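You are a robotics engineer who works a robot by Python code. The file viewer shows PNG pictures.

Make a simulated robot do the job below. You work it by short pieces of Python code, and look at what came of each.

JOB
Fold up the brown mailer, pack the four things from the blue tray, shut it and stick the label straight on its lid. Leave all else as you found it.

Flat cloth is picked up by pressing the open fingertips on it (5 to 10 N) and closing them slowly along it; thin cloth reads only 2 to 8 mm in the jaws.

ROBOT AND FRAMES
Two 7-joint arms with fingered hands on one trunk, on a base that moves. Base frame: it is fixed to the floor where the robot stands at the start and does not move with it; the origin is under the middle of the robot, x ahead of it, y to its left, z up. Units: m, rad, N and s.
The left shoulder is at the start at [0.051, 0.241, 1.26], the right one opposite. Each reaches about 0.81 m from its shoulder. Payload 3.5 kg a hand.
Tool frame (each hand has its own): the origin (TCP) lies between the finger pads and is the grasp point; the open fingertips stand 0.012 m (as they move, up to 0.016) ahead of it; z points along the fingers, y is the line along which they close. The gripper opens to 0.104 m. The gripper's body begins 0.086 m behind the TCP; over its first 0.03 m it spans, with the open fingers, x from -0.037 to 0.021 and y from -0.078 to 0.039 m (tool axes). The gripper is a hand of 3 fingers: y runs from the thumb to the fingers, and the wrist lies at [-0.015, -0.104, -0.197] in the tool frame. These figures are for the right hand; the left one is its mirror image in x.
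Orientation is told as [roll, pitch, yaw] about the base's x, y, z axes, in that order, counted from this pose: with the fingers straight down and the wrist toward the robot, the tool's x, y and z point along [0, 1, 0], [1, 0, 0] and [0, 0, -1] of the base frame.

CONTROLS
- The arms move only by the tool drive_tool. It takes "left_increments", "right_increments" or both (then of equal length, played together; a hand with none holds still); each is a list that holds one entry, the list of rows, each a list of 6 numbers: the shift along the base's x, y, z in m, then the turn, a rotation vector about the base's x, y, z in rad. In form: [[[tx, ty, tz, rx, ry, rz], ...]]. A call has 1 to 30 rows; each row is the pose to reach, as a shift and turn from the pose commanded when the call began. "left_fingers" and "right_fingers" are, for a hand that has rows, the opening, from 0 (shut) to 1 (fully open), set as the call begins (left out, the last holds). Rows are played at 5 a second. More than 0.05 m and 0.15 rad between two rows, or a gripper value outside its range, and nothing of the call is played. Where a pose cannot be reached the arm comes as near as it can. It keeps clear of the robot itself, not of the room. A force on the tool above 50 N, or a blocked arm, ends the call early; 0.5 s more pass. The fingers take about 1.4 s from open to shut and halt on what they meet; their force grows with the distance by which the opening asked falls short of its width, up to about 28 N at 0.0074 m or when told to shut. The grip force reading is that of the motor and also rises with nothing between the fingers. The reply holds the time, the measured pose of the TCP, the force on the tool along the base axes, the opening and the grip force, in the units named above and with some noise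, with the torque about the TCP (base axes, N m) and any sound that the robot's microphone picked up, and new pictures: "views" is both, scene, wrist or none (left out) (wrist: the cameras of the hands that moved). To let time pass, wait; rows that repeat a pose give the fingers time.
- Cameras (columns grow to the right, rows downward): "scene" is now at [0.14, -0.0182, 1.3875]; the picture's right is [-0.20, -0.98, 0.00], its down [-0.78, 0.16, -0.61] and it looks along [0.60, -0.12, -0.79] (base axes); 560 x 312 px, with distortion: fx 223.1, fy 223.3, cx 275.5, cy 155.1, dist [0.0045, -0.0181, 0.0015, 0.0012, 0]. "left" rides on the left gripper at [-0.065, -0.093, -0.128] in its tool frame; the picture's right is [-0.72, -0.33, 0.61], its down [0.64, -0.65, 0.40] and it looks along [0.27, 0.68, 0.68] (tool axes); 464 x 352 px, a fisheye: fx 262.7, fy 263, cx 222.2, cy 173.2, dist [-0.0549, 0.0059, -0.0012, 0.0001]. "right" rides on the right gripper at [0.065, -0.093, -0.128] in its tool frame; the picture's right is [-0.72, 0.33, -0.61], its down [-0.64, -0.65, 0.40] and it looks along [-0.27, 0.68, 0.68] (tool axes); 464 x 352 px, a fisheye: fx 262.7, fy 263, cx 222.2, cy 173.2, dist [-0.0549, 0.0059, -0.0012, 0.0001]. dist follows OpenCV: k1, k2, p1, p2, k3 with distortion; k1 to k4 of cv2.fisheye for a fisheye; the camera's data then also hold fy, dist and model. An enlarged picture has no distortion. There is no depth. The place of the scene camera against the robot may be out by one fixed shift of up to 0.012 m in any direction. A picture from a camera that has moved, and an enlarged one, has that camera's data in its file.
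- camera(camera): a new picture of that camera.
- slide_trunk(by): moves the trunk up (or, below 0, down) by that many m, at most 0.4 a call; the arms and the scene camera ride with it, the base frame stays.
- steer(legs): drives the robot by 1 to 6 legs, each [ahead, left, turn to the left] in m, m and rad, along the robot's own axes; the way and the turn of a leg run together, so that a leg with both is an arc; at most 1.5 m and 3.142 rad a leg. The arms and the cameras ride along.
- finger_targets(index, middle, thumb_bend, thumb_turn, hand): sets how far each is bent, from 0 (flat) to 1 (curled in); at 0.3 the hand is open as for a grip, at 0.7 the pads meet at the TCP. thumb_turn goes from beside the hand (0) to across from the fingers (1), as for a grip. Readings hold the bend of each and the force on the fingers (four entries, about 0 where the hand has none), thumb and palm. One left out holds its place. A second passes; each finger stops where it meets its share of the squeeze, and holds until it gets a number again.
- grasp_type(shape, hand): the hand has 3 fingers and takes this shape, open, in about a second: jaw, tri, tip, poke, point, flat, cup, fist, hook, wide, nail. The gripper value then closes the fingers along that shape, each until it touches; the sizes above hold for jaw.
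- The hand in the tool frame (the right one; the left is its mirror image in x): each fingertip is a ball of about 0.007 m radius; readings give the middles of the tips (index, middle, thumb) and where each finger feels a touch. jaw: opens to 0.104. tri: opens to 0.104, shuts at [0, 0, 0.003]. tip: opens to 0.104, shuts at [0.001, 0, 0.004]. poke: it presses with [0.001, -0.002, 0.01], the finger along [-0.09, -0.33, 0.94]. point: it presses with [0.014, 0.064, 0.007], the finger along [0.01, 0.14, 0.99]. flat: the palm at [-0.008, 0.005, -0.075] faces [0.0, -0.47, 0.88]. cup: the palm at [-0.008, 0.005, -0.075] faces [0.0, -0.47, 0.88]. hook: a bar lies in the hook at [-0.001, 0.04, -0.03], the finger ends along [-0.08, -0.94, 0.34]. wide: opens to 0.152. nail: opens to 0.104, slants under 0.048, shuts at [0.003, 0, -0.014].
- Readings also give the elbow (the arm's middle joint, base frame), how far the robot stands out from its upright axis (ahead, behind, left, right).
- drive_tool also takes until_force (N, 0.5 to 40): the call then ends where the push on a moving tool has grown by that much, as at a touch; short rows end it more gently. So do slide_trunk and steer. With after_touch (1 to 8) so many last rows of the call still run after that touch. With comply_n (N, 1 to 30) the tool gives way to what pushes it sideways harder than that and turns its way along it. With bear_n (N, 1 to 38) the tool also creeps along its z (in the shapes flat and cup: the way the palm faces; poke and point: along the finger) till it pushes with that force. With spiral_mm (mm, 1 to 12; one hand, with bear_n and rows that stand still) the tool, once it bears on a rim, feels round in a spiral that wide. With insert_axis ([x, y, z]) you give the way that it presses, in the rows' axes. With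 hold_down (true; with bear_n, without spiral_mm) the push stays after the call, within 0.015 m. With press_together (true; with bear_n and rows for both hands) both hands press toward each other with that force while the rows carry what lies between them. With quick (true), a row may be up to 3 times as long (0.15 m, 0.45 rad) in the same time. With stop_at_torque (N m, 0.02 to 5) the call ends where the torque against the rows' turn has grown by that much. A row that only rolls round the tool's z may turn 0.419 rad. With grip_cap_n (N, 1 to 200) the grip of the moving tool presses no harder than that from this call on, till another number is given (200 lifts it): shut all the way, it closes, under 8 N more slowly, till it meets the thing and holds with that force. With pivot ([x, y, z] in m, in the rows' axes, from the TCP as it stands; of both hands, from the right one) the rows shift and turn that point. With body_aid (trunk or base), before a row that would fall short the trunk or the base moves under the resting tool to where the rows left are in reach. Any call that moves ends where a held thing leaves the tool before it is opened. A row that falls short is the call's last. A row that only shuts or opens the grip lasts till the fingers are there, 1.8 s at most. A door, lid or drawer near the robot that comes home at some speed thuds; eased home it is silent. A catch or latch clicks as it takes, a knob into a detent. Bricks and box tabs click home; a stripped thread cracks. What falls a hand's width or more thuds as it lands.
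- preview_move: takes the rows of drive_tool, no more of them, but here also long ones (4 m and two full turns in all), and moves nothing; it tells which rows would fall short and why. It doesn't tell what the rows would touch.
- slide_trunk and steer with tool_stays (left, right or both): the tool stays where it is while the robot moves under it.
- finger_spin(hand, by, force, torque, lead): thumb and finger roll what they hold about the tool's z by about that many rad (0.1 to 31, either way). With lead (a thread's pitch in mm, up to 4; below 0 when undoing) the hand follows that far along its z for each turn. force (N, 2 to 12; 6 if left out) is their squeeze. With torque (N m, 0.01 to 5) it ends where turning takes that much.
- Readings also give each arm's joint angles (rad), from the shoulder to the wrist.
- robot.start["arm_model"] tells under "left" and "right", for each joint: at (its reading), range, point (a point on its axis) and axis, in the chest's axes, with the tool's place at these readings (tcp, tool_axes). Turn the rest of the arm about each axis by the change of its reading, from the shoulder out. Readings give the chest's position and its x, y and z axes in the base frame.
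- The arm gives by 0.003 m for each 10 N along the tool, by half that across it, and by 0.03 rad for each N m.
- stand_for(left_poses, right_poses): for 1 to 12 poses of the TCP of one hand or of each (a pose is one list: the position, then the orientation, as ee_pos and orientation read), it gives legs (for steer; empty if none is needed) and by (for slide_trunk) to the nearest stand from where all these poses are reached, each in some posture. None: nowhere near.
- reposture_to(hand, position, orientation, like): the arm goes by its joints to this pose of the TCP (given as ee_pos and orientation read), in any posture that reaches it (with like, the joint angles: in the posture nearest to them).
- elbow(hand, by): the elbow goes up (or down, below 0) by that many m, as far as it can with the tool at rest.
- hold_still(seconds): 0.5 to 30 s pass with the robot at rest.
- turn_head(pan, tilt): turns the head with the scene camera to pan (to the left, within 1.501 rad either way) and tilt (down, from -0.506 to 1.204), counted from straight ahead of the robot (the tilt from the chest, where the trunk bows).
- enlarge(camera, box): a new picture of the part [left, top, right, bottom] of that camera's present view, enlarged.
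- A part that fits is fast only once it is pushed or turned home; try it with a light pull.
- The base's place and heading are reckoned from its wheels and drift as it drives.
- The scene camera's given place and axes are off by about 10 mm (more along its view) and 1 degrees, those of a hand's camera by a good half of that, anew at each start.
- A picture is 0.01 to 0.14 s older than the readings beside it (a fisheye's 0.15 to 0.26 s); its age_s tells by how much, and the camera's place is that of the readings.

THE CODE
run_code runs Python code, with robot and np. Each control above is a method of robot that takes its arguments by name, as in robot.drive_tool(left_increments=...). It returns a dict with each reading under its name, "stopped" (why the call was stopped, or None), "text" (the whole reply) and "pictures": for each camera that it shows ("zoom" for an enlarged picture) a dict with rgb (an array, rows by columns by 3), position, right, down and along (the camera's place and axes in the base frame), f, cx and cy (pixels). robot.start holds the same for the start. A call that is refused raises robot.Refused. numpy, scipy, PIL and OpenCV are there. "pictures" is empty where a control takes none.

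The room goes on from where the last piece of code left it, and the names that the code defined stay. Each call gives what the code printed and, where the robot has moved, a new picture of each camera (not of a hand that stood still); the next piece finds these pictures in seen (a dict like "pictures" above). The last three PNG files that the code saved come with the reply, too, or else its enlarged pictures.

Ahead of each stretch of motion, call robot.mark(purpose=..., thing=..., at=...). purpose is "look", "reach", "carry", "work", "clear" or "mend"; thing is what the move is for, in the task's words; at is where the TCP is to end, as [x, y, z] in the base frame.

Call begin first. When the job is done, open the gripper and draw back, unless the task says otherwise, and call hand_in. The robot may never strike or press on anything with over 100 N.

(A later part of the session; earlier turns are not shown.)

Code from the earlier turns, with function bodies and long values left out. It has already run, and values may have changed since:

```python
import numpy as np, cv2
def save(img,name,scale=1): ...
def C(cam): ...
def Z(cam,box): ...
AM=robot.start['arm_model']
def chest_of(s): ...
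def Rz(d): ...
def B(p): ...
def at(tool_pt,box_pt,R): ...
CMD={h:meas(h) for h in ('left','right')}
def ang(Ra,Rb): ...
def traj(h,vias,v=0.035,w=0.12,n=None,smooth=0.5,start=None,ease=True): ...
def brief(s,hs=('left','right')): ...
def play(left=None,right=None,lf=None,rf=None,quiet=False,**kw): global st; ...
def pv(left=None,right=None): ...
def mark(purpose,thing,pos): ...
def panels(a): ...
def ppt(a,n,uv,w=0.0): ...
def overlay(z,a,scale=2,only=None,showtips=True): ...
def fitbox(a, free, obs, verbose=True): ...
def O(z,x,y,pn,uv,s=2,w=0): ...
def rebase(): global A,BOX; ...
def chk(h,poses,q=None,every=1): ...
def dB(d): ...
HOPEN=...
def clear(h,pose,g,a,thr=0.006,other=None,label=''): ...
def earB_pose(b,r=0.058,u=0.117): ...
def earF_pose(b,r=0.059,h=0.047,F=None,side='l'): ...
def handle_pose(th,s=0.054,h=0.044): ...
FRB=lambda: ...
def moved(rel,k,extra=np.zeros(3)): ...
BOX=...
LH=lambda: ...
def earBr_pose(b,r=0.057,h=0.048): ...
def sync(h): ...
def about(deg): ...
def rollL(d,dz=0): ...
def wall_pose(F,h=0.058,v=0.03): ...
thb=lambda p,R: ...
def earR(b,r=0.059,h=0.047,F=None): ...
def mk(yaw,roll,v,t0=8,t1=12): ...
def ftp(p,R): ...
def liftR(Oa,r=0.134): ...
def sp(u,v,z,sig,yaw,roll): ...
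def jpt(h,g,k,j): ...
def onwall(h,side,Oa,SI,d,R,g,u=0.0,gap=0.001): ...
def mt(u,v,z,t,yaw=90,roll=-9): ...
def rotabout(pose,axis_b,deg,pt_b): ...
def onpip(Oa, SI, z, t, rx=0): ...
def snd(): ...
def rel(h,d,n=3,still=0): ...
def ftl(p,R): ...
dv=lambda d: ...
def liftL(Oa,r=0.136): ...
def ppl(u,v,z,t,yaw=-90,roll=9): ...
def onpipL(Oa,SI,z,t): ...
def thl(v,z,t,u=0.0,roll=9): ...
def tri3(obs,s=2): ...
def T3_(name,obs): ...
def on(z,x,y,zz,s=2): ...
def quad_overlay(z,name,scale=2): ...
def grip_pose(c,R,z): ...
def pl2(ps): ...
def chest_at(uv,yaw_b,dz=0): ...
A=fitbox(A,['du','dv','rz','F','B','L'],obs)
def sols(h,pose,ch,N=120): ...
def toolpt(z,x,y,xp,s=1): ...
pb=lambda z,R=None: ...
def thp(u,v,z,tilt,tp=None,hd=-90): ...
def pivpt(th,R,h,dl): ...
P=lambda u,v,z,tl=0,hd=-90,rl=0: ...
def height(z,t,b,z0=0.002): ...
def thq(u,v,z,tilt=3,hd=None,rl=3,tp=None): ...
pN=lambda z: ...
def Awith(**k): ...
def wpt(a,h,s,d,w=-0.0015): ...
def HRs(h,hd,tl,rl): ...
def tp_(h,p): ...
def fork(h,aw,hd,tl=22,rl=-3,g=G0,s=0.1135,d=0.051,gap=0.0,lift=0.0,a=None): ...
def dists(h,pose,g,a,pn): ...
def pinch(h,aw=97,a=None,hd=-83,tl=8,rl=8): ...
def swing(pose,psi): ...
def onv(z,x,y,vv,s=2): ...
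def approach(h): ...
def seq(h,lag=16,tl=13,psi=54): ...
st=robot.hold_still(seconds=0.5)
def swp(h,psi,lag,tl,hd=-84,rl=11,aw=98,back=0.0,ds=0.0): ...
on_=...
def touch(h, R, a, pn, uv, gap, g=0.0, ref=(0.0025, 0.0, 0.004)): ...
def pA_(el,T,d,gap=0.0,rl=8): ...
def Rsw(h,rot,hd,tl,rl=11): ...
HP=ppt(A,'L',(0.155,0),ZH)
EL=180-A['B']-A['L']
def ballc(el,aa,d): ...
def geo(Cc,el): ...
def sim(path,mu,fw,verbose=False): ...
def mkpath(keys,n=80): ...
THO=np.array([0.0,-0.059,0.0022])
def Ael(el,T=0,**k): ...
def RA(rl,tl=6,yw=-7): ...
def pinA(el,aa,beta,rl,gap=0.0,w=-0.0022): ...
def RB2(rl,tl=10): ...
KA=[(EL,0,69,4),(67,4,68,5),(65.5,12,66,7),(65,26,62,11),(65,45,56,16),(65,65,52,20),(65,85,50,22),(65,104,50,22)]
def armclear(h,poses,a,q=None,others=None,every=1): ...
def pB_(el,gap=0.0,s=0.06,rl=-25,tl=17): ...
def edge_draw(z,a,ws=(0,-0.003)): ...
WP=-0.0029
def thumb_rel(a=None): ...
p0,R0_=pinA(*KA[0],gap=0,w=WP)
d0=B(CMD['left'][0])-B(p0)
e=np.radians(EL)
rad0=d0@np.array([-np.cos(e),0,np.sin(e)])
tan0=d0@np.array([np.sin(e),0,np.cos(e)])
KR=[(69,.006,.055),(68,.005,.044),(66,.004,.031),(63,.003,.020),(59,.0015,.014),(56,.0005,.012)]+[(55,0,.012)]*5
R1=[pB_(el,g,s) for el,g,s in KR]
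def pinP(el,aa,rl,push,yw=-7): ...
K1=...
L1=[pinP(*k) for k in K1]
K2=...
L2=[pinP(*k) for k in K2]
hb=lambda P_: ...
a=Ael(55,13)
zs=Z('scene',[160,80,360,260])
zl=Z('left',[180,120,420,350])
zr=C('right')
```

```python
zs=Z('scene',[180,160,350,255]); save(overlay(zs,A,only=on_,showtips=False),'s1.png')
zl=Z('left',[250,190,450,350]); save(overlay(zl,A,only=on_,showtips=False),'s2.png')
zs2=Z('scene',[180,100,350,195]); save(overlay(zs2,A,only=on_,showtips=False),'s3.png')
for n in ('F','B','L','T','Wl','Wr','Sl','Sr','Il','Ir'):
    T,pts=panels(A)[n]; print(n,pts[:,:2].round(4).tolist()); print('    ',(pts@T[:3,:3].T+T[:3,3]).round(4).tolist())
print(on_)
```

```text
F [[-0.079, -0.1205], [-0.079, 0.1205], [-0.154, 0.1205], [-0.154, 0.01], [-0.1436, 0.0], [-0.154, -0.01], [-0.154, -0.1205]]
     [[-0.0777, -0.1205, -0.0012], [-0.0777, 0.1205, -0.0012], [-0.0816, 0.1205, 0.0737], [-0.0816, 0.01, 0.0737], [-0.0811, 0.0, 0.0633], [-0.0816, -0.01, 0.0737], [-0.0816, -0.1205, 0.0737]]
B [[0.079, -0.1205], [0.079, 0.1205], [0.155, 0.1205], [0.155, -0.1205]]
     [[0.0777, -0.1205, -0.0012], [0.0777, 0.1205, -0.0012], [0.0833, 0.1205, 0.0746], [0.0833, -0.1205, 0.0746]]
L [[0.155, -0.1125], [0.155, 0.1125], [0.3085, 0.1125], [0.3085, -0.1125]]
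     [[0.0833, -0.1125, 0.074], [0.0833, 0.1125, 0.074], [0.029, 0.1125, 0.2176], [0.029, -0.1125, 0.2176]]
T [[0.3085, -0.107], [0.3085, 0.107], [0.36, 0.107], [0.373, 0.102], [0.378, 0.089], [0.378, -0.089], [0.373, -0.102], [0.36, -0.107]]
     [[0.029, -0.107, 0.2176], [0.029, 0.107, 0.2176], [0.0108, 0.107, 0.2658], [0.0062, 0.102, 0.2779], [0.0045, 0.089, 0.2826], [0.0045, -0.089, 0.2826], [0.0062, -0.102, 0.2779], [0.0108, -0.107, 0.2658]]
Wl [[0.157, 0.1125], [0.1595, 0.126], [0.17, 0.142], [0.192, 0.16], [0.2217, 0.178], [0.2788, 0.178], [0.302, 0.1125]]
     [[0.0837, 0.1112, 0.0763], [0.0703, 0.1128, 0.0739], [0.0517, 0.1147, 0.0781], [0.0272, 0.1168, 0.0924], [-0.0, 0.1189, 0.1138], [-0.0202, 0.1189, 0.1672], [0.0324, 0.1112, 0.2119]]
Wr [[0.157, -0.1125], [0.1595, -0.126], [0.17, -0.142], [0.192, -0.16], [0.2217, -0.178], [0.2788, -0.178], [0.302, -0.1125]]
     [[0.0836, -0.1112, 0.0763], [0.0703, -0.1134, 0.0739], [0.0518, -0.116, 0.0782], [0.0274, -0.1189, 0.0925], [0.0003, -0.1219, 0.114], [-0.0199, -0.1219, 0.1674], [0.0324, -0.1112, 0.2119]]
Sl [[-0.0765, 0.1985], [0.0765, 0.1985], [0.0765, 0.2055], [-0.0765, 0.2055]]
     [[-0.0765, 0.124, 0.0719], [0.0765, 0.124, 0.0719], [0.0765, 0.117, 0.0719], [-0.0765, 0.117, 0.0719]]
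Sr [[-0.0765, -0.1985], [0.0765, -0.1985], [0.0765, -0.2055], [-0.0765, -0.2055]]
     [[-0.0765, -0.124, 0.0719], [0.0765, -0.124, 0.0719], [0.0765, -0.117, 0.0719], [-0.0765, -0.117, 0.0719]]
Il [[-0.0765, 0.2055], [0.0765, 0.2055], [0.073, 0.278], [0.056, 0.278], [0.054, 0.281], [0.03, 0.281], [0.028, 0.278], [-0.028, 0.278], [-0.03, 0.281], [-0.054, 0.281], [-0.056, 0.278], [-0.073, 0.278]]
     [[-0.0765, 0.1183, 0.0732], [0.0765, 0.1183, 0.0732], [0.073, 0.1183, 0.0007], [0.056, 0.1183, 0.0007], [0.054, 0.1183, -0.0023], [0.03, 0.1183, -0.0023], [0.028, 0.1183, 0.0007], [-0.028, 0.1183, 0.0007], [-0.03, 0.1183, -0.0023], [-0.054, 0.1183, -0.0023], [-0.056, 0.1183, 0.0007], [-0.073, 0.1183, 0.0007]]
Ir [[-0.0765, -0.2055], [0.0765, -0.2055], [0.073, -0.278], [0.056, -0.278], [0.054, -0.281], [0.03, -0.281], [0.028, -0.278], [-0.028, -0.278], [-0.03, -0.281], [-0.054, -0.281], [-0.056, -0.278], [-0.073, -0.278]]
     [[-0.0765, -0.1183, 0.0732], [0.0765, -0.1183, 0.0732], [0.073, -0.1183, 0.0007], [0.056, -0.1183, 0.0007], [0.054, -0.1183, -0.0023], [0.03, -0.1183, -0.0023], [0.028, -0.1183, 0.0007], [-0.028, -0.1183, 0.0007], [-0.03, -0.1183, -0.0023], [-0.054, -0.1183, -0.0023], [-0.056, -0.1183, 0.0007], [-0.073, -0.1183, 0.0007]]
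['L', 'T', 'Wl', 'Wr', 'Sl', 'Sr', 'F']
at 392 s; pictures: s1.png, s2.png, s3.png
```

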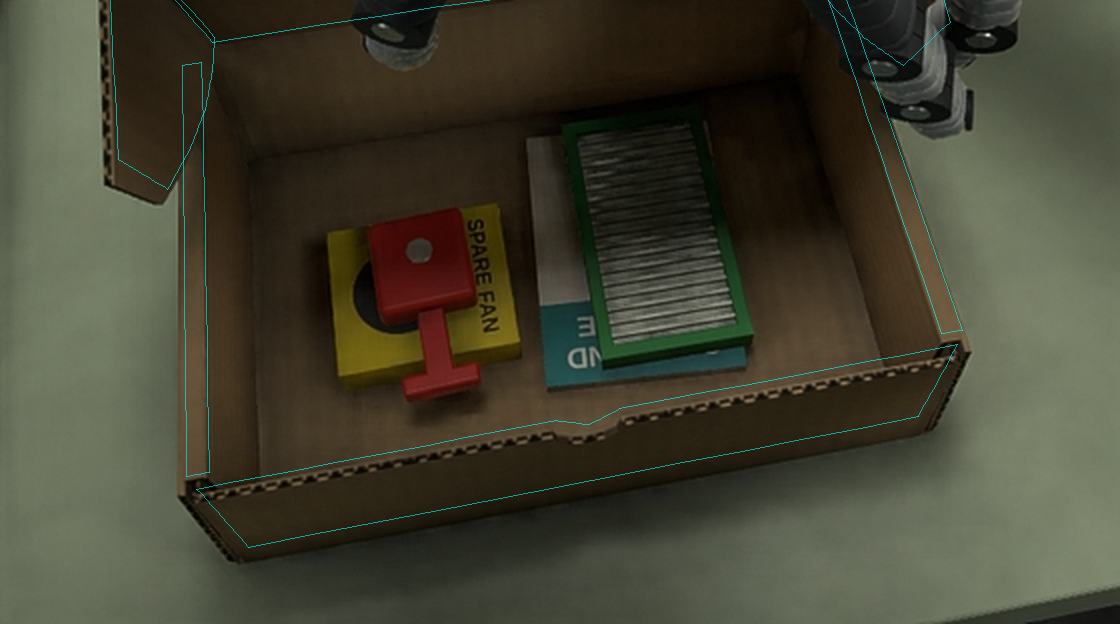

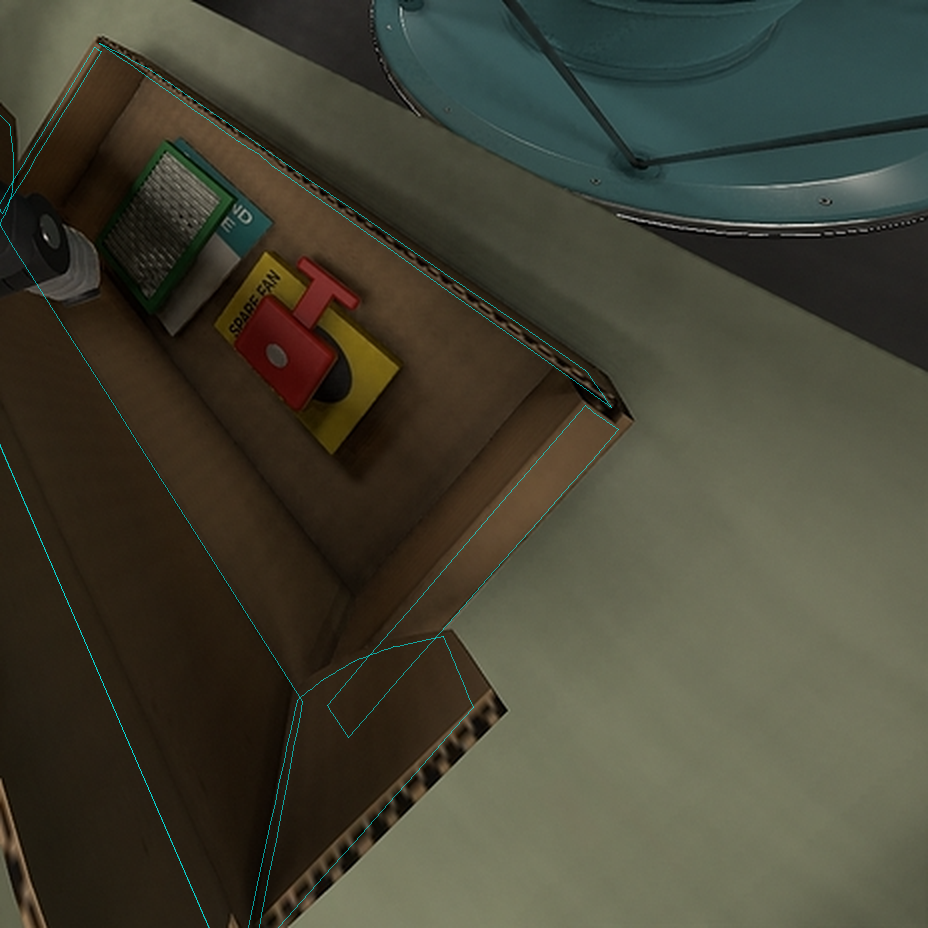

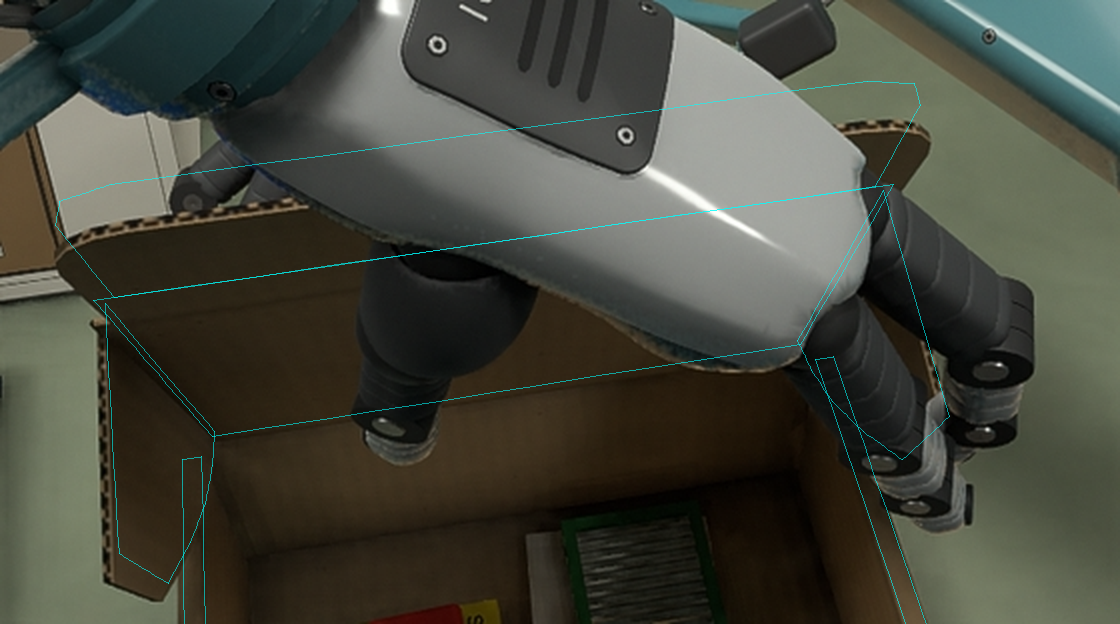

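```python
obs=[O(zs,197,493,'F',(-0.154,0.1205)),O(zs,958,349,'F',(-0.154,-0.1205)),O(zs,553,431,'F',(-0.154,0.01)),
O(zs,110,179,'Wl',(0.2788,0.178)),O(zs,166,200,'Wl',(0.2217,0.178)),
O(zs2,99,323,'L',(0.3085,0.1125)),O(zs2,120,228,'T',(0.378,0.089)),O(zs2,872,131,'T',(0.378,-0.089)),
O(zl,101,43,'F',(-0.154,-0.1205)),O(zl,610,405,'F',(-0.154,0.1205)),O(zl,491,689,'Wl',(0.2788,0.178)),O(zl,446,632,'Wl',(0.2217,0.178))]
a2=fitbox(A,['du','dv','rz','L','Wl'],obs)
print('el',180-a2['B']-a2['L'])
save(overlay(zs,a2,only=on_,showtips=False),'s1.png'); save(overlay(zl,a2,only=on_,showtips=False),'s2.png');save(overlay(zs2,a2,only=on_,showtips=False),'s3.png')
# the board's far front edge and what lies near
print('table edge',on(zs,1119,585,-0.003),on(zs,900,623,-0.003), on(zl,927,372,-0.003), on(zl,200,0,-0.003))
```

```text
{'du': -0.0009, 'dv': -0.0001, 'rz': -0.4388, 'L': 27.5262, 'Wl': 81.8181} res mm [1.3 0.4 2.4 2.1 0.1 0.7 0.8 2.3 1.2 1.1 0.8 2. ]
el 66.66239999999999
table edge [-0.1462 -0.1702 -0.003 ] [-0.1437 -0.0933 -0.003 ] [-0.1426  0.167  -0.003 ] [-0.1493 -0.1131 -0.003 ]
at 392 s; pictures: s1.png, s2.png, s3.png
```

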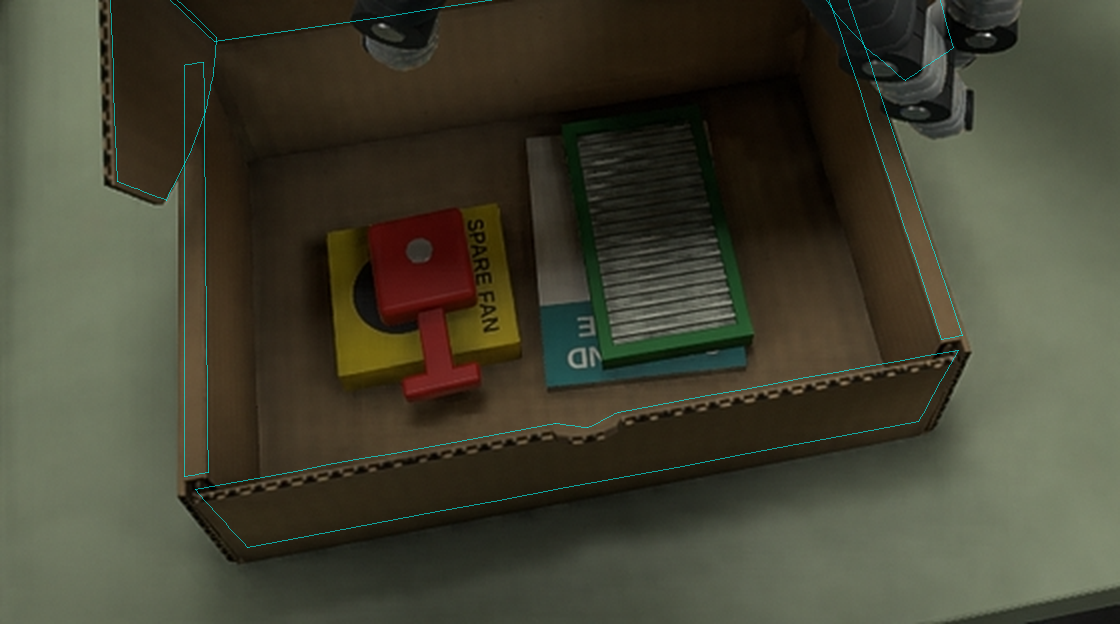

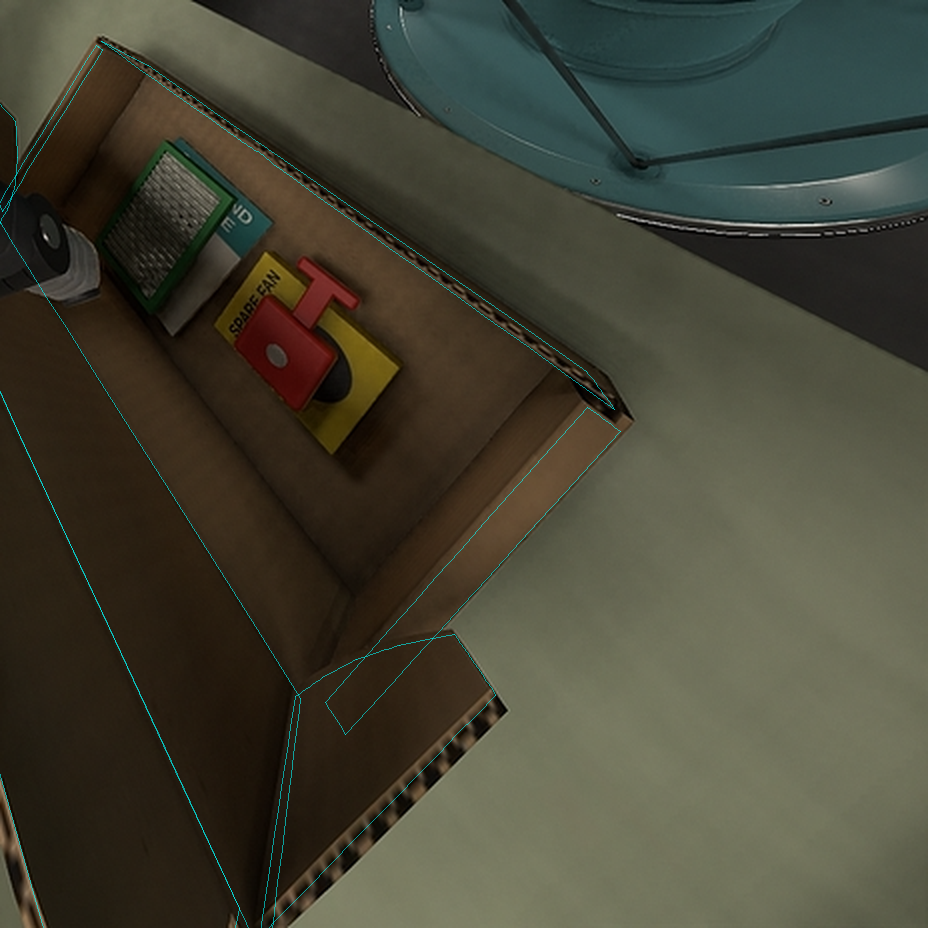

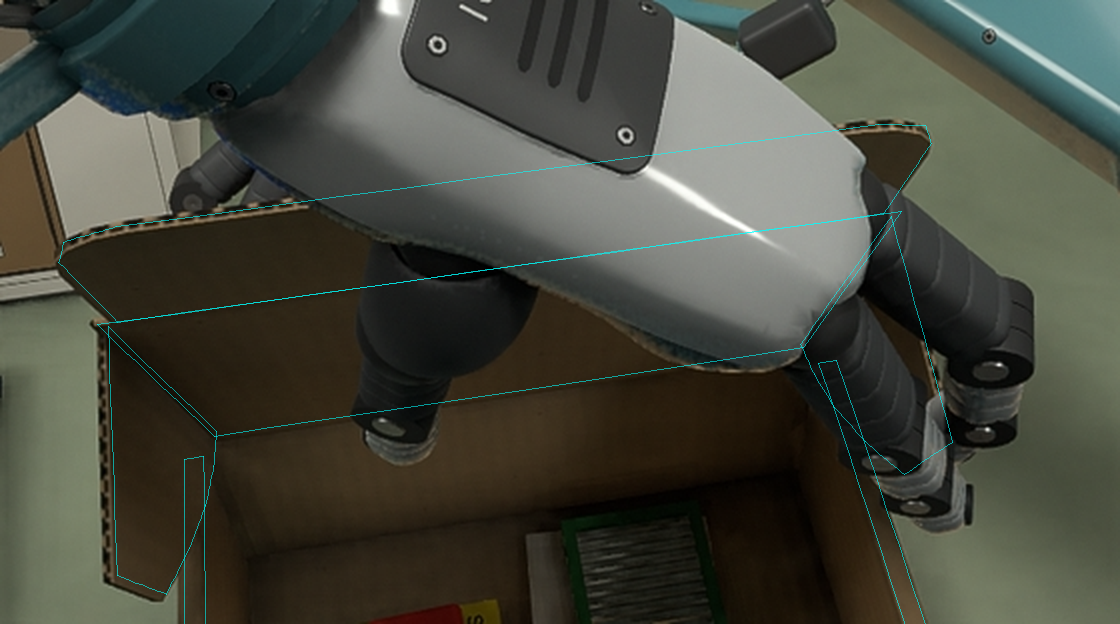

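```python
A=a2; rebase(); EL=180-A['B']-A['L']; A['Wr']=80.0
from scipy.optimize import brentq
VT=-0.03
def ballT(el,aa,d,gap=0.0,v=None): return ppt(Ael(el,aa),'T',(0.3085+d,VT if v is None else v),-0.003-0.0068-gap)
def pT(el,aa,d,tl,yw,rl,gap=0.0,v=None):
    R=RA(rl,tl,yw); return (at(THO,ballT(el,aa,d,gap,v),R),R)
Q=ppt(A,'F',(-0.154,0),-0.003); print('Q',Q)
def wallgap(el,aa):
    T=panels(Ael(el,aa))['T'][0]; l=(Q-T[:3,3])@T[:3,:3]; return l[2],l[0]-0.3085
def el_wall(aa,c=0.0): return brentq(lambda e:wallgap(e,aa)[0]-c,-3,min(40,aa*0.45))
for aa in (15,25,35,45,55,65,75,82,88): 
    e=el_wall(aa); print(aa,round(e,1),np.round(wallgap(e,aa),4),ballT(e,aa,0.06).round(3))
KL=[(EL,0,.059,20,5,-6,.008),(60,2,.060,18,8,-5,0),(48,6,.060,15,11,-4,0),(36,9,.060,12,13,-3,0),(24,11,.060,10,15,-2,0),(12,13,.061,9,15,-1,0),(3,15,.061,8,15,0,0),
 (el_wall(30),30,.060,8,15,0,0),(el_wall(45,.0005),45,.058,8,15,0,0),(el_wall(60,.002),60,.056,8,15,1,0),(el_wall(73,.005),73,.054,8,15,2,0),(22,82,.053,8,15,3,0),(27,91,.052,8,15,4,0),(27.5,101,.051,8,15,6,0),(21,99,.050,8,15,8,0)]
LP=[pT(*k) for k in KL]
for k,p in zip(KL,LP): clear('left',p,1.0,Ael(k[0],k[1]),0.012,label=str(np.round(k[:2],1))+str(B(p[0]+p[1]@THO).round(3)))
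via=[(at(THO,(-0.035,0.012,0.305),RA(4,12,-8)),RA(4,12,-8)),(at(THO,(0.008,-0.02,0.302),RA(-4,19,2)),RA(-4,19,2))]
chk('left',via+LP)
```

```text
Q [-0.0846  0.      0.0735]
15 1.5 [-0.      0.0165] [-0.129 -0.03   0.073]
25 2.6 [0.     0.0177] [-0.128 -0.03   0.066]
35 3.8 [-0.      0.0195] [-0.124 -0.03   0.061]
45 5.3 [-0.      0.0223] [-0.12  -0.03   0.057]
55 7.3 [-0.      0.0266] [-0.114 -0.03   0.055]
65 10.1 [0.     0.0332] [-0.108 -0.03   0.057]
75 14.4 [0.     0.0441] [-0.101 -0.03   0.064]
82 18.7 [0.     0.0555] [-0.095 -0.03   0.074]
88 23.6 [-0.      0.0687] [-0.09  -0.03   0.086]
[66.7  0. ][ 0.016 -0.03   0.276] {'t_tip|T': 7, 't_dist|T': 10}
[60  2][-0.017 -0.03   0.263] {'t_tip|T': -1, 't_dist|T': 2}
[48  6][-0.057 -0.03   0.235] {'t_tip|T': -1, 't_dist|T': 3}
[36  9][-0.089 -0.03   0.2  ] {'t_tip|T': -1, 't_dist|T': 4}
[24 11][-0.112 -0.03   0.159] {'t_tip|T': -1, 't_dist|T': 4}
[12 13][-0.127 -0.03   0.114] {'t_tip|T': -1, 't_dist|T': 4}
[ 3 15][-0.13  -0.03   0.078] {'t_tip|T': -1, 't_dist|T': 4}
[ 3.2 30. ][-0.126 -0.03   0.064] {'t_tip|T': -1, 't_dist|T': 3, 'm_tip|Or': 9, 'm_dist|Or': 12, 'm_tip|Sr': 12}
[ 5.5 45. ][-0.118 -0.03   0.059] {'t_tip|T': -1, 't_dist|T': 3, 'm_tip|Or': 7, 'm_dist|Or': 9, 'm_tip|Sr': 9, 'm_dist|Sr': 10, 'm_tip|eFr': 11}
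[ 9.6 60. ][-0.109 -0.03   0.063] {'t_tip|T': -1, 't_dist|T': 2, 'm_tip|Or': 8, 'm_tip|Sr': 9, 'm_dist|Or': 11, 'i_dist|Or': 11, 'i_tip|Or': 12, 'm_dist|Sr': 12}
[16.5 73. ][-0.1   -0.03   0.078] {'t_tip|T': -1, 't_dist|T': 2, 't_tip|F': 8, 't_dist|F': 10}
[22 82][-0.092 -0.03   0.09 ] {'t_tip|T': -1, 't_dist|T': 2, 't_tip|F': 11}
[27 91][-0.083 -0.03   0.101] {'t_tip|T': -1, 't_dist|T': 1, 't_mid|T': 11}
[ 27.5 101. ][-0.074 -0.03   0.099] {'t_tip|T': -1, 't_dist|T': 1, 't_mid|T': 8, 'i_mid|L': 9, 'i_mid|Wr': 12}
[21 99][-0.077 -0.03   0.082] {'t_tip|T': -1, 't_dist|T': 1, 't_tip|F': 2, 't_dist|F': 6, 't_mid|T': 7, 'i_mid|L': 8, 'i_mid|Wr': 11, 'i_mid|T': 12, 'i_dist|Wr': 12}
0 0.0001 [ 1.61  0.31 -1.17  1.92 -1.47  1.11  2.99] elb [-0.05  0.35  0.39] wr [-0.021  0.095  0.492] cam [-0.099  0.081  0.421]
1 0.0002 [ 1.62  0.28 -1.24  1.71 -1.41  0.93  3.  ] elb [-0.04  0.34  0.39] wr [0.032 0.088 0.475] cam [-0.052  0.052  0.418]
2 0.0001 [ 1.7   0.29 -1.44  1.68 -1.33  0.74  3.  ] elb [-0.04  0.35  0.41] wr [0.039 0.082 0.446] cam [-0.044  0.041  0.394]
3 0.0000 [ 2.16  0.24 -1.96  1.84 -0.97  0.27  3.  ] elb [-0.07  0.33  0.53] wr [-0.001  0.076  0.438] cam [-0.081  0.033  0.382]
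4 0.0001 [ 2.41  0.06 -2.22  2.   -0.75 -0.05  3.  ] elb [-0.1   0.28  0.59] wr [-0.048  0.067  0.416] cam [-0.125  0.023  0.357]
5 0.0000 [ 2.51 -0.13 -2.33  2.09 -0.6  -0.26  3.  ] elb [-0.12  0.23  0.61] wr [-0.084  0.057  0.385] cam [-0.16   0.014  0.324]
6 0.0000 [ 2.54 -0.32 -2.39  2.14 -0.48 -0.44  3.  ] elb [-0.14  0.17  0.6 ] wr [-0.112  0.051  0.347] cam [-0.185  0.007  0.284]
7 0.0001 [ 2.41 -0.4  -2.42  2.13 -0.32 -0.55  2.81] elb [-0.12  0.15  0.56] wr [-0.128  0.048  0.304] cam [-0.201  0.005  0.238]
8 0.0001 [ 2.24 -0.39 -2.44  2.09 -0.18 -0.59  2.56] elb [-0.09  0.15  0.52] wr [-0.134  0.044  0.269] cam [-0.206  0.003  0.202]
9 0.0000 [ 2.18 -0.4  -2.47  2.05 -0.2  -0.6   2.55] elb [-0.09  0.15  0.51] wr [-0.13   0.044  0.255] cam [-0.202  0.003  0.188]
10 0.0000 [ 2.16 -0.39 -2.49  2.03 -0.22 -0.58  2.55] elb [-0.08  0.16  0.5 ] wr [-0.123  0.044  0.25 ] cam [-0.195  0.003  0.183]
11 0.0001 [ 2.17 -0.38 -2.49  2.02 -0.23 -0.57  2.55] elb [-0.08  0.16  0.51] wr [-0.117  0.044  0.254] cam [-0.187  0.003  0.185]
12 0.0000 [ 2.22 -0.36 -2.47  2.02 -0.23 -0.54  2.55] elb [-0.09  0.16  0.52] wr [-0.11   0.044  0.269] cam [-0.18   0.003  0.199]
13 0.0000 [ 2.26 -0.35 -2.46  2.03 -0.22 -0.52  2.55] elb [-0.09  0.17  0.53] wr [-0.106  0.044  0.281] cam [-0.174  0.003  0.21 ]
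14 0.0000 [ 2.29 -0.33 -2.45  2.03 -0.22 -0.5   2.55] elb [-0.09  0.17  0.54] wr [-0.1    0.044  0.292] cam [-0.167  0.003  0.22 ]
15 0.0002 [ 2.29 -0.35 -2.46  2.02 -0.22 -0.52  2.54] elb [-0.1   0.17  0.54] wr [-0.098  0.044  0.289] cam [-0.163  0.003  0.214]
16 0.0000 [ 2.26 -0.4  -2.5   2.02 -0.21 -0.61  2.52] elb [-0.1   0.15  0.53] wr [-0.108  0.044  0.271] cam [-0.17   0.003  0.195]
at 392 s; pictures: none, as the robot has not moved
```

```python
ch=chest_of(st); print(AM['left']['range'])
def scan(h,pose,N=150):
    S=sols(h,pose,ch,N); S=[s for s in S if (s[0][2]<0.3 and s[0][6]>0.5 and s[0][0]>-0.5)]
    S.sort(key=lambda s:s[1][2]); last=-1
    for q,e in S:
        if e[2]-last>0.04: print('   ',q.round(2),e.round(2)); last=e[2]
for k in [(3,15,.061,8,15,0),(27.5,101,.051,8,15,6),(27.5,101,.051,8,5,6),(48,6,.06,18,-5,-4)]:
    print(k); scan('left',pT(*k),100)
```

```text
[[-1.15192, 2.96706], [-0.40143, 2.56563], [-2.56563, 2.56563], [0.03491, 2.51327], [-2.86234, 2.86234], [-2.00713, 2.00713], [-3.00197, 3.00197]]
(3, 15, 0.061, 8, 15, 0)
    [ 0.27 -0.12 -0.89  2.09 -2.82  1.53  2.83] [-0.28  0.22  0.11]
    [ 1.14  0.2  -1.59  2.09  0.6  -1.05  0.61] [-0.08  0.32  0.24]
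    [ 1.73  0.03 -2.08  2.09  0.45 -0.7   1.35] [-0.04  0.27  0.4 ]
    [ 2.24 -0.39 -2.44  2.09 -0.18 -0.59  2.55] [-0.09  0.15  0.52]
(27.5, 101, 0.051, 8, 15, 6)
    [ 0.33 -0.21 -0.77  2.02 -2.83  1.54  2.69] [-0.26  0.2   0.12]
    [ 1.21  0.21 -1.54  2.02  0.65 -1.02  0.5 ] [-0.07  0.32  0.26]
    [ 1.6   0.16 -1.88  2.02  0.61 -0.77  0.93] [-0.04  0.31  0.36]
    [ 1.98 -0.05 -2.22  2.02  0.33 -0.55  1.61] [-0.05  0.25  0.47]
    [ 2.19 -0.24 -2.39  2.02 -0.03 -0.5   2.21] [-0.07  0.2   0.52]
(27.5, 101, 0.051, 8, 5, 6)
    [ 0.3  -0.29 -0.7   1.98 -2.77  1.64  2.46] [-0.27  0.18  0.13]
    [ 1.86  0.05 -2.11  1.98  0.59 -0.46  1.09] [-0.04  0.28  0.44]
    [ 2.02 -0.07 -2.25  1.98  0.27 -0.37  1.58] [-0.05  0.25  0.48]
    [ 2.22 -0.26 -2.42  1.98 -0.34 -0.38  2.4 ] [-0.08  0.19  0.53]
(48, 6, 0.06, 18, -5, -4)
    [ 0.73 -0.34 -0.5   1.92 -2.23  1.85  2.73] [-0.16  0.17  0.19]
    [ 1.07  0.08 -0.89  1.91 -1.85  1.34  2.98] [-0.08  0.29  0.24]
    [ 1.81  0.31 -1.67  1.92 -1.29  0.52  2.98] [-0.05  0.35  0.43]
    [ 2.15  0.21 -2.03  1.92 -0.41  0.23  2.3 ] [-0.06  0.32  0.52]
    [ 2.34  0.09 -2.24  1.92  0.73  0.27  1.29] [-0.09  0.29  0.57]
at 392 s; pictures: none, as the robot has not moved
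```

```python
IXO=np.array([-0.0060,0.0585,0.003]); MIO=np.array([0.011,0.0585,0.004])
print(st['left_fingertips'],st['right_fingertips'],HOPEN)
ft=np.array(st['left_fingertips']); 
VT=0.04
def pF(el,aa,d,tl,yw,rl,gap=0.0,v=None):
    # d: the middle finger's place along the tuck; the nearer of the two balls touches (the index only while it is over the flap)
    R=RA(rl,tl,yw); T=panels(Ael(el,aa))['T'][0]; Rb=Rz(-BOX['yaw'])@R
    di=(Rb@(IXO-MIO))@T[:3,:3]; r=0.0066+gap
    over=max(0,d+di[0]-0.0695); hi=np.sqrt(max(r*r-over*over,0)) if over<r else -1
    w=max(r,hi+di[2])
    return (at(MIO,ppt(Ael(el,aa),'T',(0.3085+d,VT if v is None else v),-0.003-w),R),R)
def frel(p,a):
    T=panels(a)['T'][0]; return [(((B(p[0]+p[1]@x)-T[:3,3])@T[:3,:3])-[0.3085,0,-0.003]).round(4).tolist() for x in (IXO,MIO)]
KL=[(EL,0,.053,12,-25,-4,.008),(60,2,.053,12,-25,-3,0),(48,6,.050,12,-25,-1,0),(36,9,.048,12,-25,1,0),(24,11,.047,12,-25,3,0),(12,13,.049,12,-25,4,0),(3,15,.056,12,-25,5,0),
 (el_wall(30),30,.060,12,-25,5,0),(el_wall(45,.0005),45,.058,12,-25,5,0),(el_wall(60,.002),60,.056,12,-25,5,0),(el_wall(73,.005),73,.054,12,-25,5,0),(22,82,.053,12,-25,5,0),(27,91,.052,12,-25,6,0),(27.5,101,.051,12,-25,8,0),(21,99,.050,12,-25,8,0)]
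LP=[pF(*k) for k in KL]
for k,p in zip(KL,LP): clear('left',p,1.0,Ael(k[0],k[1]),0.012,label=str(np.round(k[:2],1))+str(frel(p,Ael(k[0],k[1]))))
via=[(at(MIO,(-0.06,-0.03,0.305),RA(6,9,-22)),RA(6,9,-22)),(at(MIO,(0.015,0.03,0.305),RA(-2,12,-25)),RA(-2,12,-25))]
chk('left',via+LP)
```

```text
[[-0.0064, 0.0581, 0.0029], [0.011, 0.0586, 0.0043], [-0.0001, -0.0592, 0.0008]] [[0.0064, 0.0583, 0.0026], [-0.0108, 0.0592, 0.0043], [0.0003, -0.0585, 0.0025]] {'i': [(-0.012, 0.026, -0.079), (-0.009, 0.0417, -0.037), (-0.007, 0.049, -0.0135), (-0.0056, 0.0573, 0.002)], 'm': [(0.015, 0.026, -0.079), (0.013, 0.0645, -0.04), (0.0115, 0.0655, -0.012), (0.0107, 0.0588, 0.004)], 't': [(-0.006, -0.04, -0.092), (-0.003, -0.047, -0.05), (0, -0.054, -0.018), (0, -0.0586, 0.0025)]}
[66.7  0. ][[0.0609, 0.0474, -0.0146], [0.053, 0.04, -0.0278]] {'i_tip|T': 9, 'i_dist|T': 11}
[60  2][[0.0626, 0.0474, -0.0066], [0.053, 0.04, -0.0186]] {'i_tip|T': 1, 'i_dist|T': 3, 'm_tip|T': 11}
[48  6][[0.0622, 0.0474, -0.0066], [0.05, 0.04, -0.0159]] {'i_tip|T': 1, 'i_dist|T': 4, 'm_tip|T': 9, 'm_dist|T': 12}
[36  9][[0.062, 0.0474, -0.0066], [0.048, 0.04, -0.0129]] {'i_tip|T': 1, 'i_dist|T': 4, 'm_tip|T': 6, 'm_dist|T': 9}
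[24 11][[0.062, 0.0474, -0.0066], [0.047, 0.04, -0.0099]] {'i_tip|T': 1, 'm_tip|T': 3, 'i_dist|T': 4, 'm_dist|T': 7}
[12 13][[0.0643, 0.0474, -0.0068], [0.049, 0.04, -0.0066]] {'m_tip|T': 0, 'i_tip|T': 1, 'm_dist|T': 4, 'i_dist|T': 4}
[ 3 15][[0.0711, 0.0474, -0.0094], [0.056, 0.04, -0.0066]] {'m_tip|T': 0, 'i_tip|T': 3, 'm_dist|T': 4, 'i_dist|T': 6}
[ 3.2 30. ][[0.0739, 0.0474, -0.0132], [0.06, 0.04, -0.0066]] {'m_tip|T': 0, 'm_dist|T': 4, 'i_tip|T': 7, 'i_dist|T': 9}
[ 5.5 45. ][[0.0701, 0.0474, -0.0161], [0.058, 0.04, -0.0066]] {'m_tip|T': 0, 'm_dist|T': 3, 'i_tip|T': 9, 'i_dist|T': 11}
[ 9.6 60. ][[0.0661, 0.0474, -0.0182], [0.056, 0.04, -0.0066]] {'m_tip|T': 0, 'm_dist|T': 3, 'i_tip|T': 11}
[16.5 73. ][[0.0628, 0.0474, -0.0192], [0.054, 0.04, -0.0066]] {'m_tip|T': 0, 'm_dist|T': 3, 'm_tip|F': 9, 'm_dist|F': 11, 'i_tip|T': 12}
[22 82][[0.061, 0.0474, -0.0197], [0.053, 0.04, -0.0066]] {'m_tip|T': 0, 'm_dist|T': 2, 'm_tip|F': 11}
[27 91][[0.0593, 0.0474, -0.0201], [0.052, 0.04, -0.0066]] {'m_tip|T': 0, 'm_dist|T': 2, 'm_mid|T': 12}
[ 27.5 101. ][[0.0565, 0.0474, -0.0209], [0.051, 0.04, -0.0066]] {'m_tip|T': 0, 'm_dist|T': 2, 'm_mid|T': 9, 'm_prox|T': 12}
[21 99][[0.0543, 0.0474, -0.0213], [0.05, 0.04, -0.0066]] {'m_tip|T': 0, 'm_dist|T': 2, 'm_tip|F': 3, 'i_tip|F': 4, 'm_dist|F': 6, 'i_dist|F': 7, 'm_mid|T': 7, 'm_prox|T': 8, 'm_prox|L': 10}
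0 0.0000 [ 1.58  0.47 -1.15  1.96 -1.24  1.24  2.61] elb [-0.06  0.4   0.38] wr [-0.003  0.147  0.485] cam [-0.078  0.156  0.41 ]
1 0.0000 [ 1.52  0.49 -1.09  1.53 -1.01  1.48  2.21] elb [-0.07  0.41  0.37] wr [0.109 0.211 0.465] cam [0.024 0.221 0.402]
2 0.0000 [ 1.47  0.48 -1.11  1.44 -1.02  1.5   2.13] elb [-0.07  0.4   0.35] wr [0.13  0.221 0.432] cam [0.042 0.231 0.373]
3 0.0000 [ 1.42  0.56 -1.11  1.64 -1.04  1.42  2.19] elb [-0.08  0.43  0.34] wr [0.094 0.221 0.421] cam [0.007 0.231 0.36 ]
4 0.0000 [ 1.34  0.65 -1.14  1.86 -1.11  1.3   2.25] elb [-0.1   0.45  0.33] wr [0.048 0.221 0.397] cam [-0.036  0.231  0.333]
5 0.0000 [ 1.26  0.72 -1.18  2.02 -1.21  1.2   2.27] elb [-0.12  0.46  0.31] wr [0.01  0.221 0.364] cam [-0.072  0.231  0.297]
6 0.0000 [ 1.17  0.76 -1.23  2.12 -1.34  1.11  2.27] elb [-0.13  0.47  0.29] wr [-0.019  0.221  0.326] cam [-0.099  0.231  0.257]
7 0.0000 [ 1.08  0.78 -1.3   2.14 -1.45  1.03  2.22] elb [-0.15  0.48  0.27] wr [-0.038  0.221  0.283] cam [-0.116  0.231  0.212]
8 0.0000 [ 1.01  0.79 -1.34  2.13 -1.54  0.97  2.18] elb [-0.16  0.48  0.26] wr [-0.051  0.221  0.249] cam [-0.128  0.231  0.177]
9 0.0000 [ 0.98  0.78 -1.36  2.1  -1.55  0.95  2.15] elb [-0.16  0.48  0.25] wr [-0.052  0.221  0.233] cam [-0.129  0.231  0.161]
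10 0.0001 [ 0.98  0.77 -1.36  2.06 -1.53  0.96  2.12] elb [-0.16  0.47  0.25] wr [-0.044  0.221  0.229] cam [-0.121  0.231  0.157]
11 0.0000 [ 1.    0.76 -1.35  2.03 -1.51  0.97  2.1 ] elb [-0.16  0.47  0.25] wr [-0.035  0.221  0.232] cam [-0.112  0.231  0.16 ]
12 0.0000 [ 1.03  0.75 -1.32  2.03 -1.47  1.    2.11] elb [-0.15  0.47  0.26] wr [-0.025  0.221  0.248] cam [-0.103  0.231  0.175]
13 0.0000 [ 1.06  0.75 -1.31  2.02 -1.44  1.03  2.12] elb [-0.14  0.47  0.27] wr [-0.017  0.221  0.26 ] cam [-0.095  0.231  0.188]
14 0.0000 [ 1.09  0.74 -1.29  2.02 -1.43  1.04  2.12] elb [-0.14  0.47  0.27] wr [-0.011  0.221  0.272] cam [-0.087  0.231  0.199]
15 0.0001 [ 1.09  0.74 -1.29  2.01 -1.45  1.03  2.11] elb [-0.14  0.47  0.27] wr [-0.009  0.221  0.273] cam [-0.082  0.231  0.196]
16 0.0000 [ 1.06  0.74 -1.31  1.99 -1.48  1.01  2.08] elb [-0.14  0.47  0.26] wr [-0.012  0.221  0.256] cam [-0.086  0.231  0.18 ]
at 392 s; pictures: none, as the robot has not moved
```

```python
def pW(gap=0.001,v=0.045,z=0.060,rl=-25,tl=17):
    R=RB2(rl,tl); return (at(THO,ppt(A,'B',(0.155-(0.0746-z),v),-0.003-0.0068-gap),R),R)
def mv(pt,rl,tl,yw): R=RA(rl,tl,yw); return (at(MIO,pt,R),R)
vias=[mv((-0.072,0.0,0.287),7,9,-22),mv((-0.03,0.04,0.308),2,12,-25),mv((0.032,0.04,0.304),-4,12,-25),pF(EL,0,.053,12,-25,-4,.008)]
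La=traj('left',vias,v=[0.035,0.035,0.03,0.016],smooth=0.35,n=9)
KLa=[(65,0.5,.053,12,-25,-4,0),(60,2,.053,12,-25,-3,0),(54,4,.0515,12,-25,-2,0),(48,6,.050,12,-25,-1,0),(42,7.5,.049,12,-25,0,0),(36,9,.048,12,-25,1,0),(30,10,.0475,12,-25,2,0),(26,11,.047,12,-25,2.6,0),(24,11,.047,12,-25,3,0)]
La+= [pF(*k) for k in KLa]; As=[A]*9+[Ael(k[0],k[1]) for k in KLa]
R0=CMD['right']; Rq=R0[1]
Ra=[R0]*10+traj('right',[(at(THO,(0.098,0.005,0.083),Rq),Rq),pW(0.008,0.04),pW()],n=8)
for i in range(len(La)):
    clear('left',La[i],1.0,As[i],0.015,other=('right',Ra[i],1.0),label=f'L{i}')
    if i>9: clear('right',Ra[i],1.0,As[i],0.012,label='     R')
armclear('right',Ra[9:],As[9:],every=2)
r=pv(left=La,right=Ra)
print([round(np.linalg.norm(b[0]-a[0]),3) for a,b in zip([CMD['left']]+La,La)])
```

```text
L0 {}
L1 {}
L2 {}
L3 {}
L4 {}
L5 {}
L6 {}
L7 {'i_tip|T': 13, 'i_dist|T': 15}
L8 {'i_tip|T': 9, 'i_dist|T': 11}
L9 {'i_tip|T': 1, 'i_dist|T': 3, 'm_tip|T': 12, 'm_dist|T': 14, 'i_mid|T': 14}
L10 {'i_tip|T': 1, 'i_dist|T': 3, 'm_tip|T': 11, 'm_dist|T': 14}
     R {'t_tip|L': 0, 't_dist|L': 4, 't_tip|B': 6, 't_dist|B': 10}
L11 {'i_tip|T': 1, 'i_dist|T': 4, 'm_tip|T': 10, 'm_dist|T': 13}
     R {'t_tip|L': 2, 't_tip|B': 3, 't_dist|L': 6, 't_dist|B': 8}
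L12 {'i_tip|T': 1, 'i_dist|T': 4, 'm_tip|T': 9, 'm_dist|T': 12}
     R {'t_tip|B': 3, 't_tip|L': 3, 't_dist|B': 6, 't_dist|L': 6}
L13 {'i_tip|T': 1, 'i_dist|T': 4, 'm_tip|T': 7, 'm_dist|T': 11}
     R {'t_tip|B': 4, 't_tip|L': 5, 't_dist|B': 6, 't_dist|L': 6}
L14 {'i_tip|T': 1, 'i_dist|T': 4, 'm_tip|T': 6, 'm_dist|T': 9}
     R {'t_tip|B': 4, 't_dist|B': 6, 't_dist|L': 7, 't_tip|L': 7}
L15 {'i_tip|T': 1, 'm_tip|T': 4, 'i_dist|T': 4, 'm_dist|T': 8}
     R {'t_tip|B': 4, 't_dist|B': 5, 't_dist|L': 7, 't_tip|L': 8}
L16 {'i_tip|T': 1, 'm_tip|T': 3, 'i_dist|T': 4, 'm_dist|T': 7}
     R {'t_tip|B': 2, 't_dist|B': 3, 't_dist|L': 6, 't_tip|L': 9}
L17 {'i_tip|T': 1, 'm_tip|T': 3, 'i_dist|T': 4, 'm_dist|T': 7}
     R {'t_tip|B': 0, 't_dist|B': 2, 't_dist|L': 6, 't_tip|L': 9, 't_mid|B': 12, 't_mid|L': 12}
0 e0.0000 [ 1.11  0.22 -0.91  0.98 -1.33  1.38  2.27] fore [ 0.175 -0.105  0.244] [-0.06  -0.254  0.232] axis dist 0.080
2 e0.0000 [ 1.13  0.16 -0.92  0.88 -1.34  1.38  2.22] fore [ 0.182 -0.095  0.237] [-0.057 -0.239  0.236] axis dist 0.089
4 e0.0000 [ 1.15  0.1  -0.92  0.77 -1.34  1.37  2.17] fore [ 0.187 -0.082  0.228] [-0.055 -0.22   0.24 ] axis dist 0.099
6 e0.0001 [ 1.15  0.05 -0.93  0.71 -1.35  1.34  2.15] fore [ 0.185 -0.067  0.219] [-0.056 -0.205  0.24 ] axis dist 0.113
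8 e0.0000 [ 1.14  0.03 -0.94  0.7  -1.36  1.32  2.15] fore [ 0.182 -0.057  0.214] [-0.057 -0.198  0.238] axis dist 0.120
PREVIEW 18 rows: every row is in reach
left fingertips at the last pose, as now bent (base frame): [[0.515, 0.139, 0.96], [0.532, 0.135, 0.96], [0.541, 0.252, 0.94]]
right fingertips at the last pose, as now bent (base frame): [[0.694, 0.3, 0.894], [0.708, 0.306, 0.886], [0.714, 0.194, 0.864]]
[np.float64(0.018), np.float64(0.035), np.float64(0.035), np.float64(0.035), np.float64(0.032), np.float64(0.03), np.float64(0.022), np.float64(0.016), np.float64(0.008), np.float64(0.015), np.float64(0.02), np.float64(0.024), np.float64(0.024), np.float64(0.024), np.float64(0.024), np.float64(0.023), np.float64(0.016), np.float64(0.007)]
at 394 s; pictures: scene, right
```

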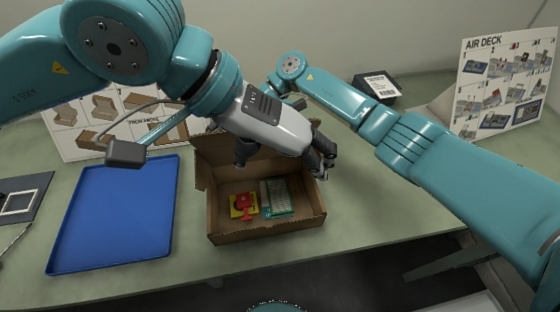

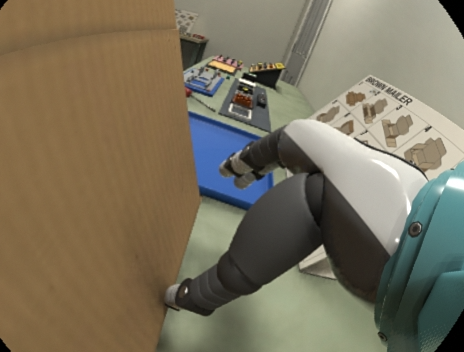

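```python
s_=robot.camera(camera='right'); print(s_['text'])
zr=C('right'); save(overlay(zr,A,only=on_),'s3.png')
```

```text
taken
at 396 s; pictures: s3.png
```

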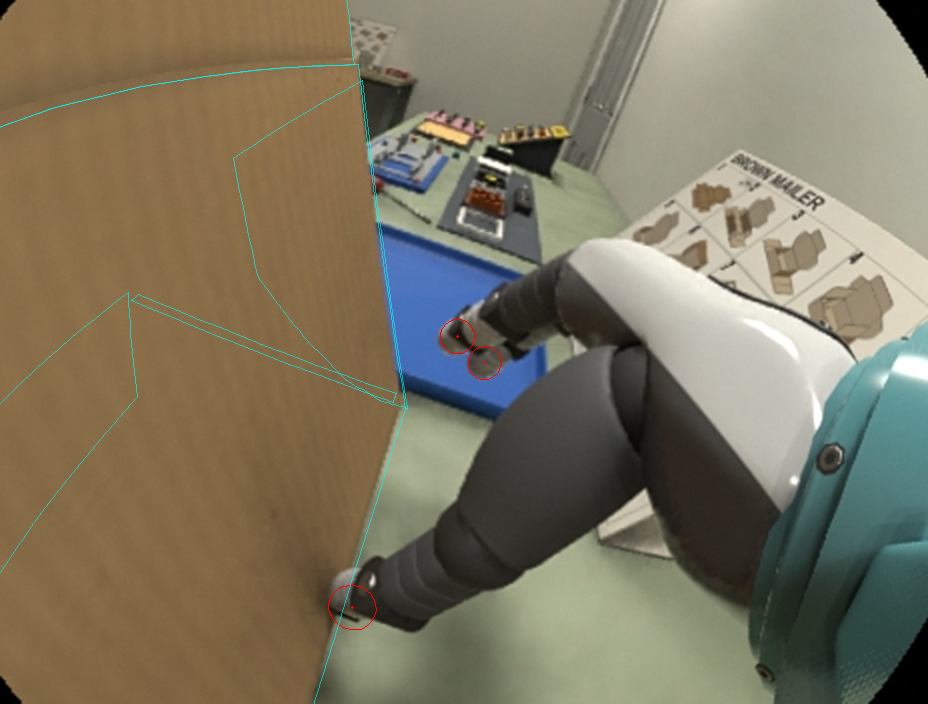

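```python
st=robot.hold_still(seconds=0.5); print(st['text']); brief(st)
```

```text
t: 398.2
left_ee_pos: [0.5737, 0.08, 1.0611]
left_orientation: [0.157, -0.048, -1.62]
left_contact_force: [-0.2, 0.3, 0.3]
left_mean force: [0.2, 0.1, -0.33]
left_wrist_torque: [0.0, 0.02, 0.01]
left_gripper_width: 0.0978
left_grip_force: 0.1
left_shape: jaw
left_bend: [0.3, 0.3, 0.35, 0.97]
left_finger forces: [0.1, 0.0, 0.1, 0.0, 0.0, 0.0]
left_fingertips: [[-0.0064, 0.0581, 0.0029], [0.011, 0.0586, 0.0043], [-0.0001, -0.0592, 0.0008]]
left_joint angles: [1.571, 0.325, -1.279, 2.065, -1.567, 1.138, 2.911]
left_elbow: [0.4998, 0.4535, 1.1737]
right_ee_pos: [0.7138, 0.1979, 0.9092]
right_orientation: [0.453, -0.265, 1.725]
right_contact_force: [-0.8, -1.0, 0.4]
right_mean force: [-0.27, -0.15, 0.36]
right_wrist_torque: [0.01, 0.01, -0.01]
right_gripper_width: 0.1001
right_grip_force: 0.1
right_shape: jaw
right_bend: [0.31, 0.3, 0.32, 0.98]
right_finger forces: [0.0, 0.0, 0.1, 0.0, 0.0, 0.0]
right_fingertips: [[0.0064, 0.0583, 0.0026], [-0.0108, 0.0592, 0.0043], [0.0003, -0.0585, 0.0025]]
right_joint angles: [1.107, 0.223, -0.915, 0.995, -1.337, 1.374, 2.279]
right_elbow: [0.6314, -0.1282, 1.0486]
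trunk travel left (down, up): [-0.301, 0.453]
robot x, y, heading: [0.2405, 0.0571, 0.286]
stands out: [0.624, 0.24, 0.373, 0.363]
chest position: [0.2844, 0.0692, 1.2073]
chest axes: [[0.9515, 0.2803, -0.1265], [-0.2826, 0.9593, 0.0], [0.1213, 0.0357, 0.992]]
head pan, tilt: [-0.201, 0.915]
t 398.2 stopped: None
  left tcpB [-0.0735 -0.0248  0.2591] err [0.0003 0.0009 0.0004] 0.003 F [-0.1  0.3  0.3] w 0.0978 g 0.1 ff [0.1, 0.0, 0.1, 0.0, 0.0, 0.0]
     tipsB [[-0.0974, -0.0782, 0.258], [-0.081, -0.0841, 0.2594], [-0.0549, 0.0313, 0.2555]]
  right tcpB [0.093  0.0514 0.1072] err [-0.0001 -0.0001  0.0003] 0.003 F [-1.  -0.7  0.4] w 0.1001 g 0.1 ff [0.0, 0.0, 0.1, 0.0, 0.0, 0.0]
     tipsB [[0.0927, 0.108, 0.1229], [0.1077, 0.1095, 0.1144], [0.0852, -0.004, 0.0898]]
   | left_mean force: [0.2, 0.1, -0.33]
   | right_mean force: [-0.27, -0.15, 0.36]
at 398 s; pictures: scene, right
```

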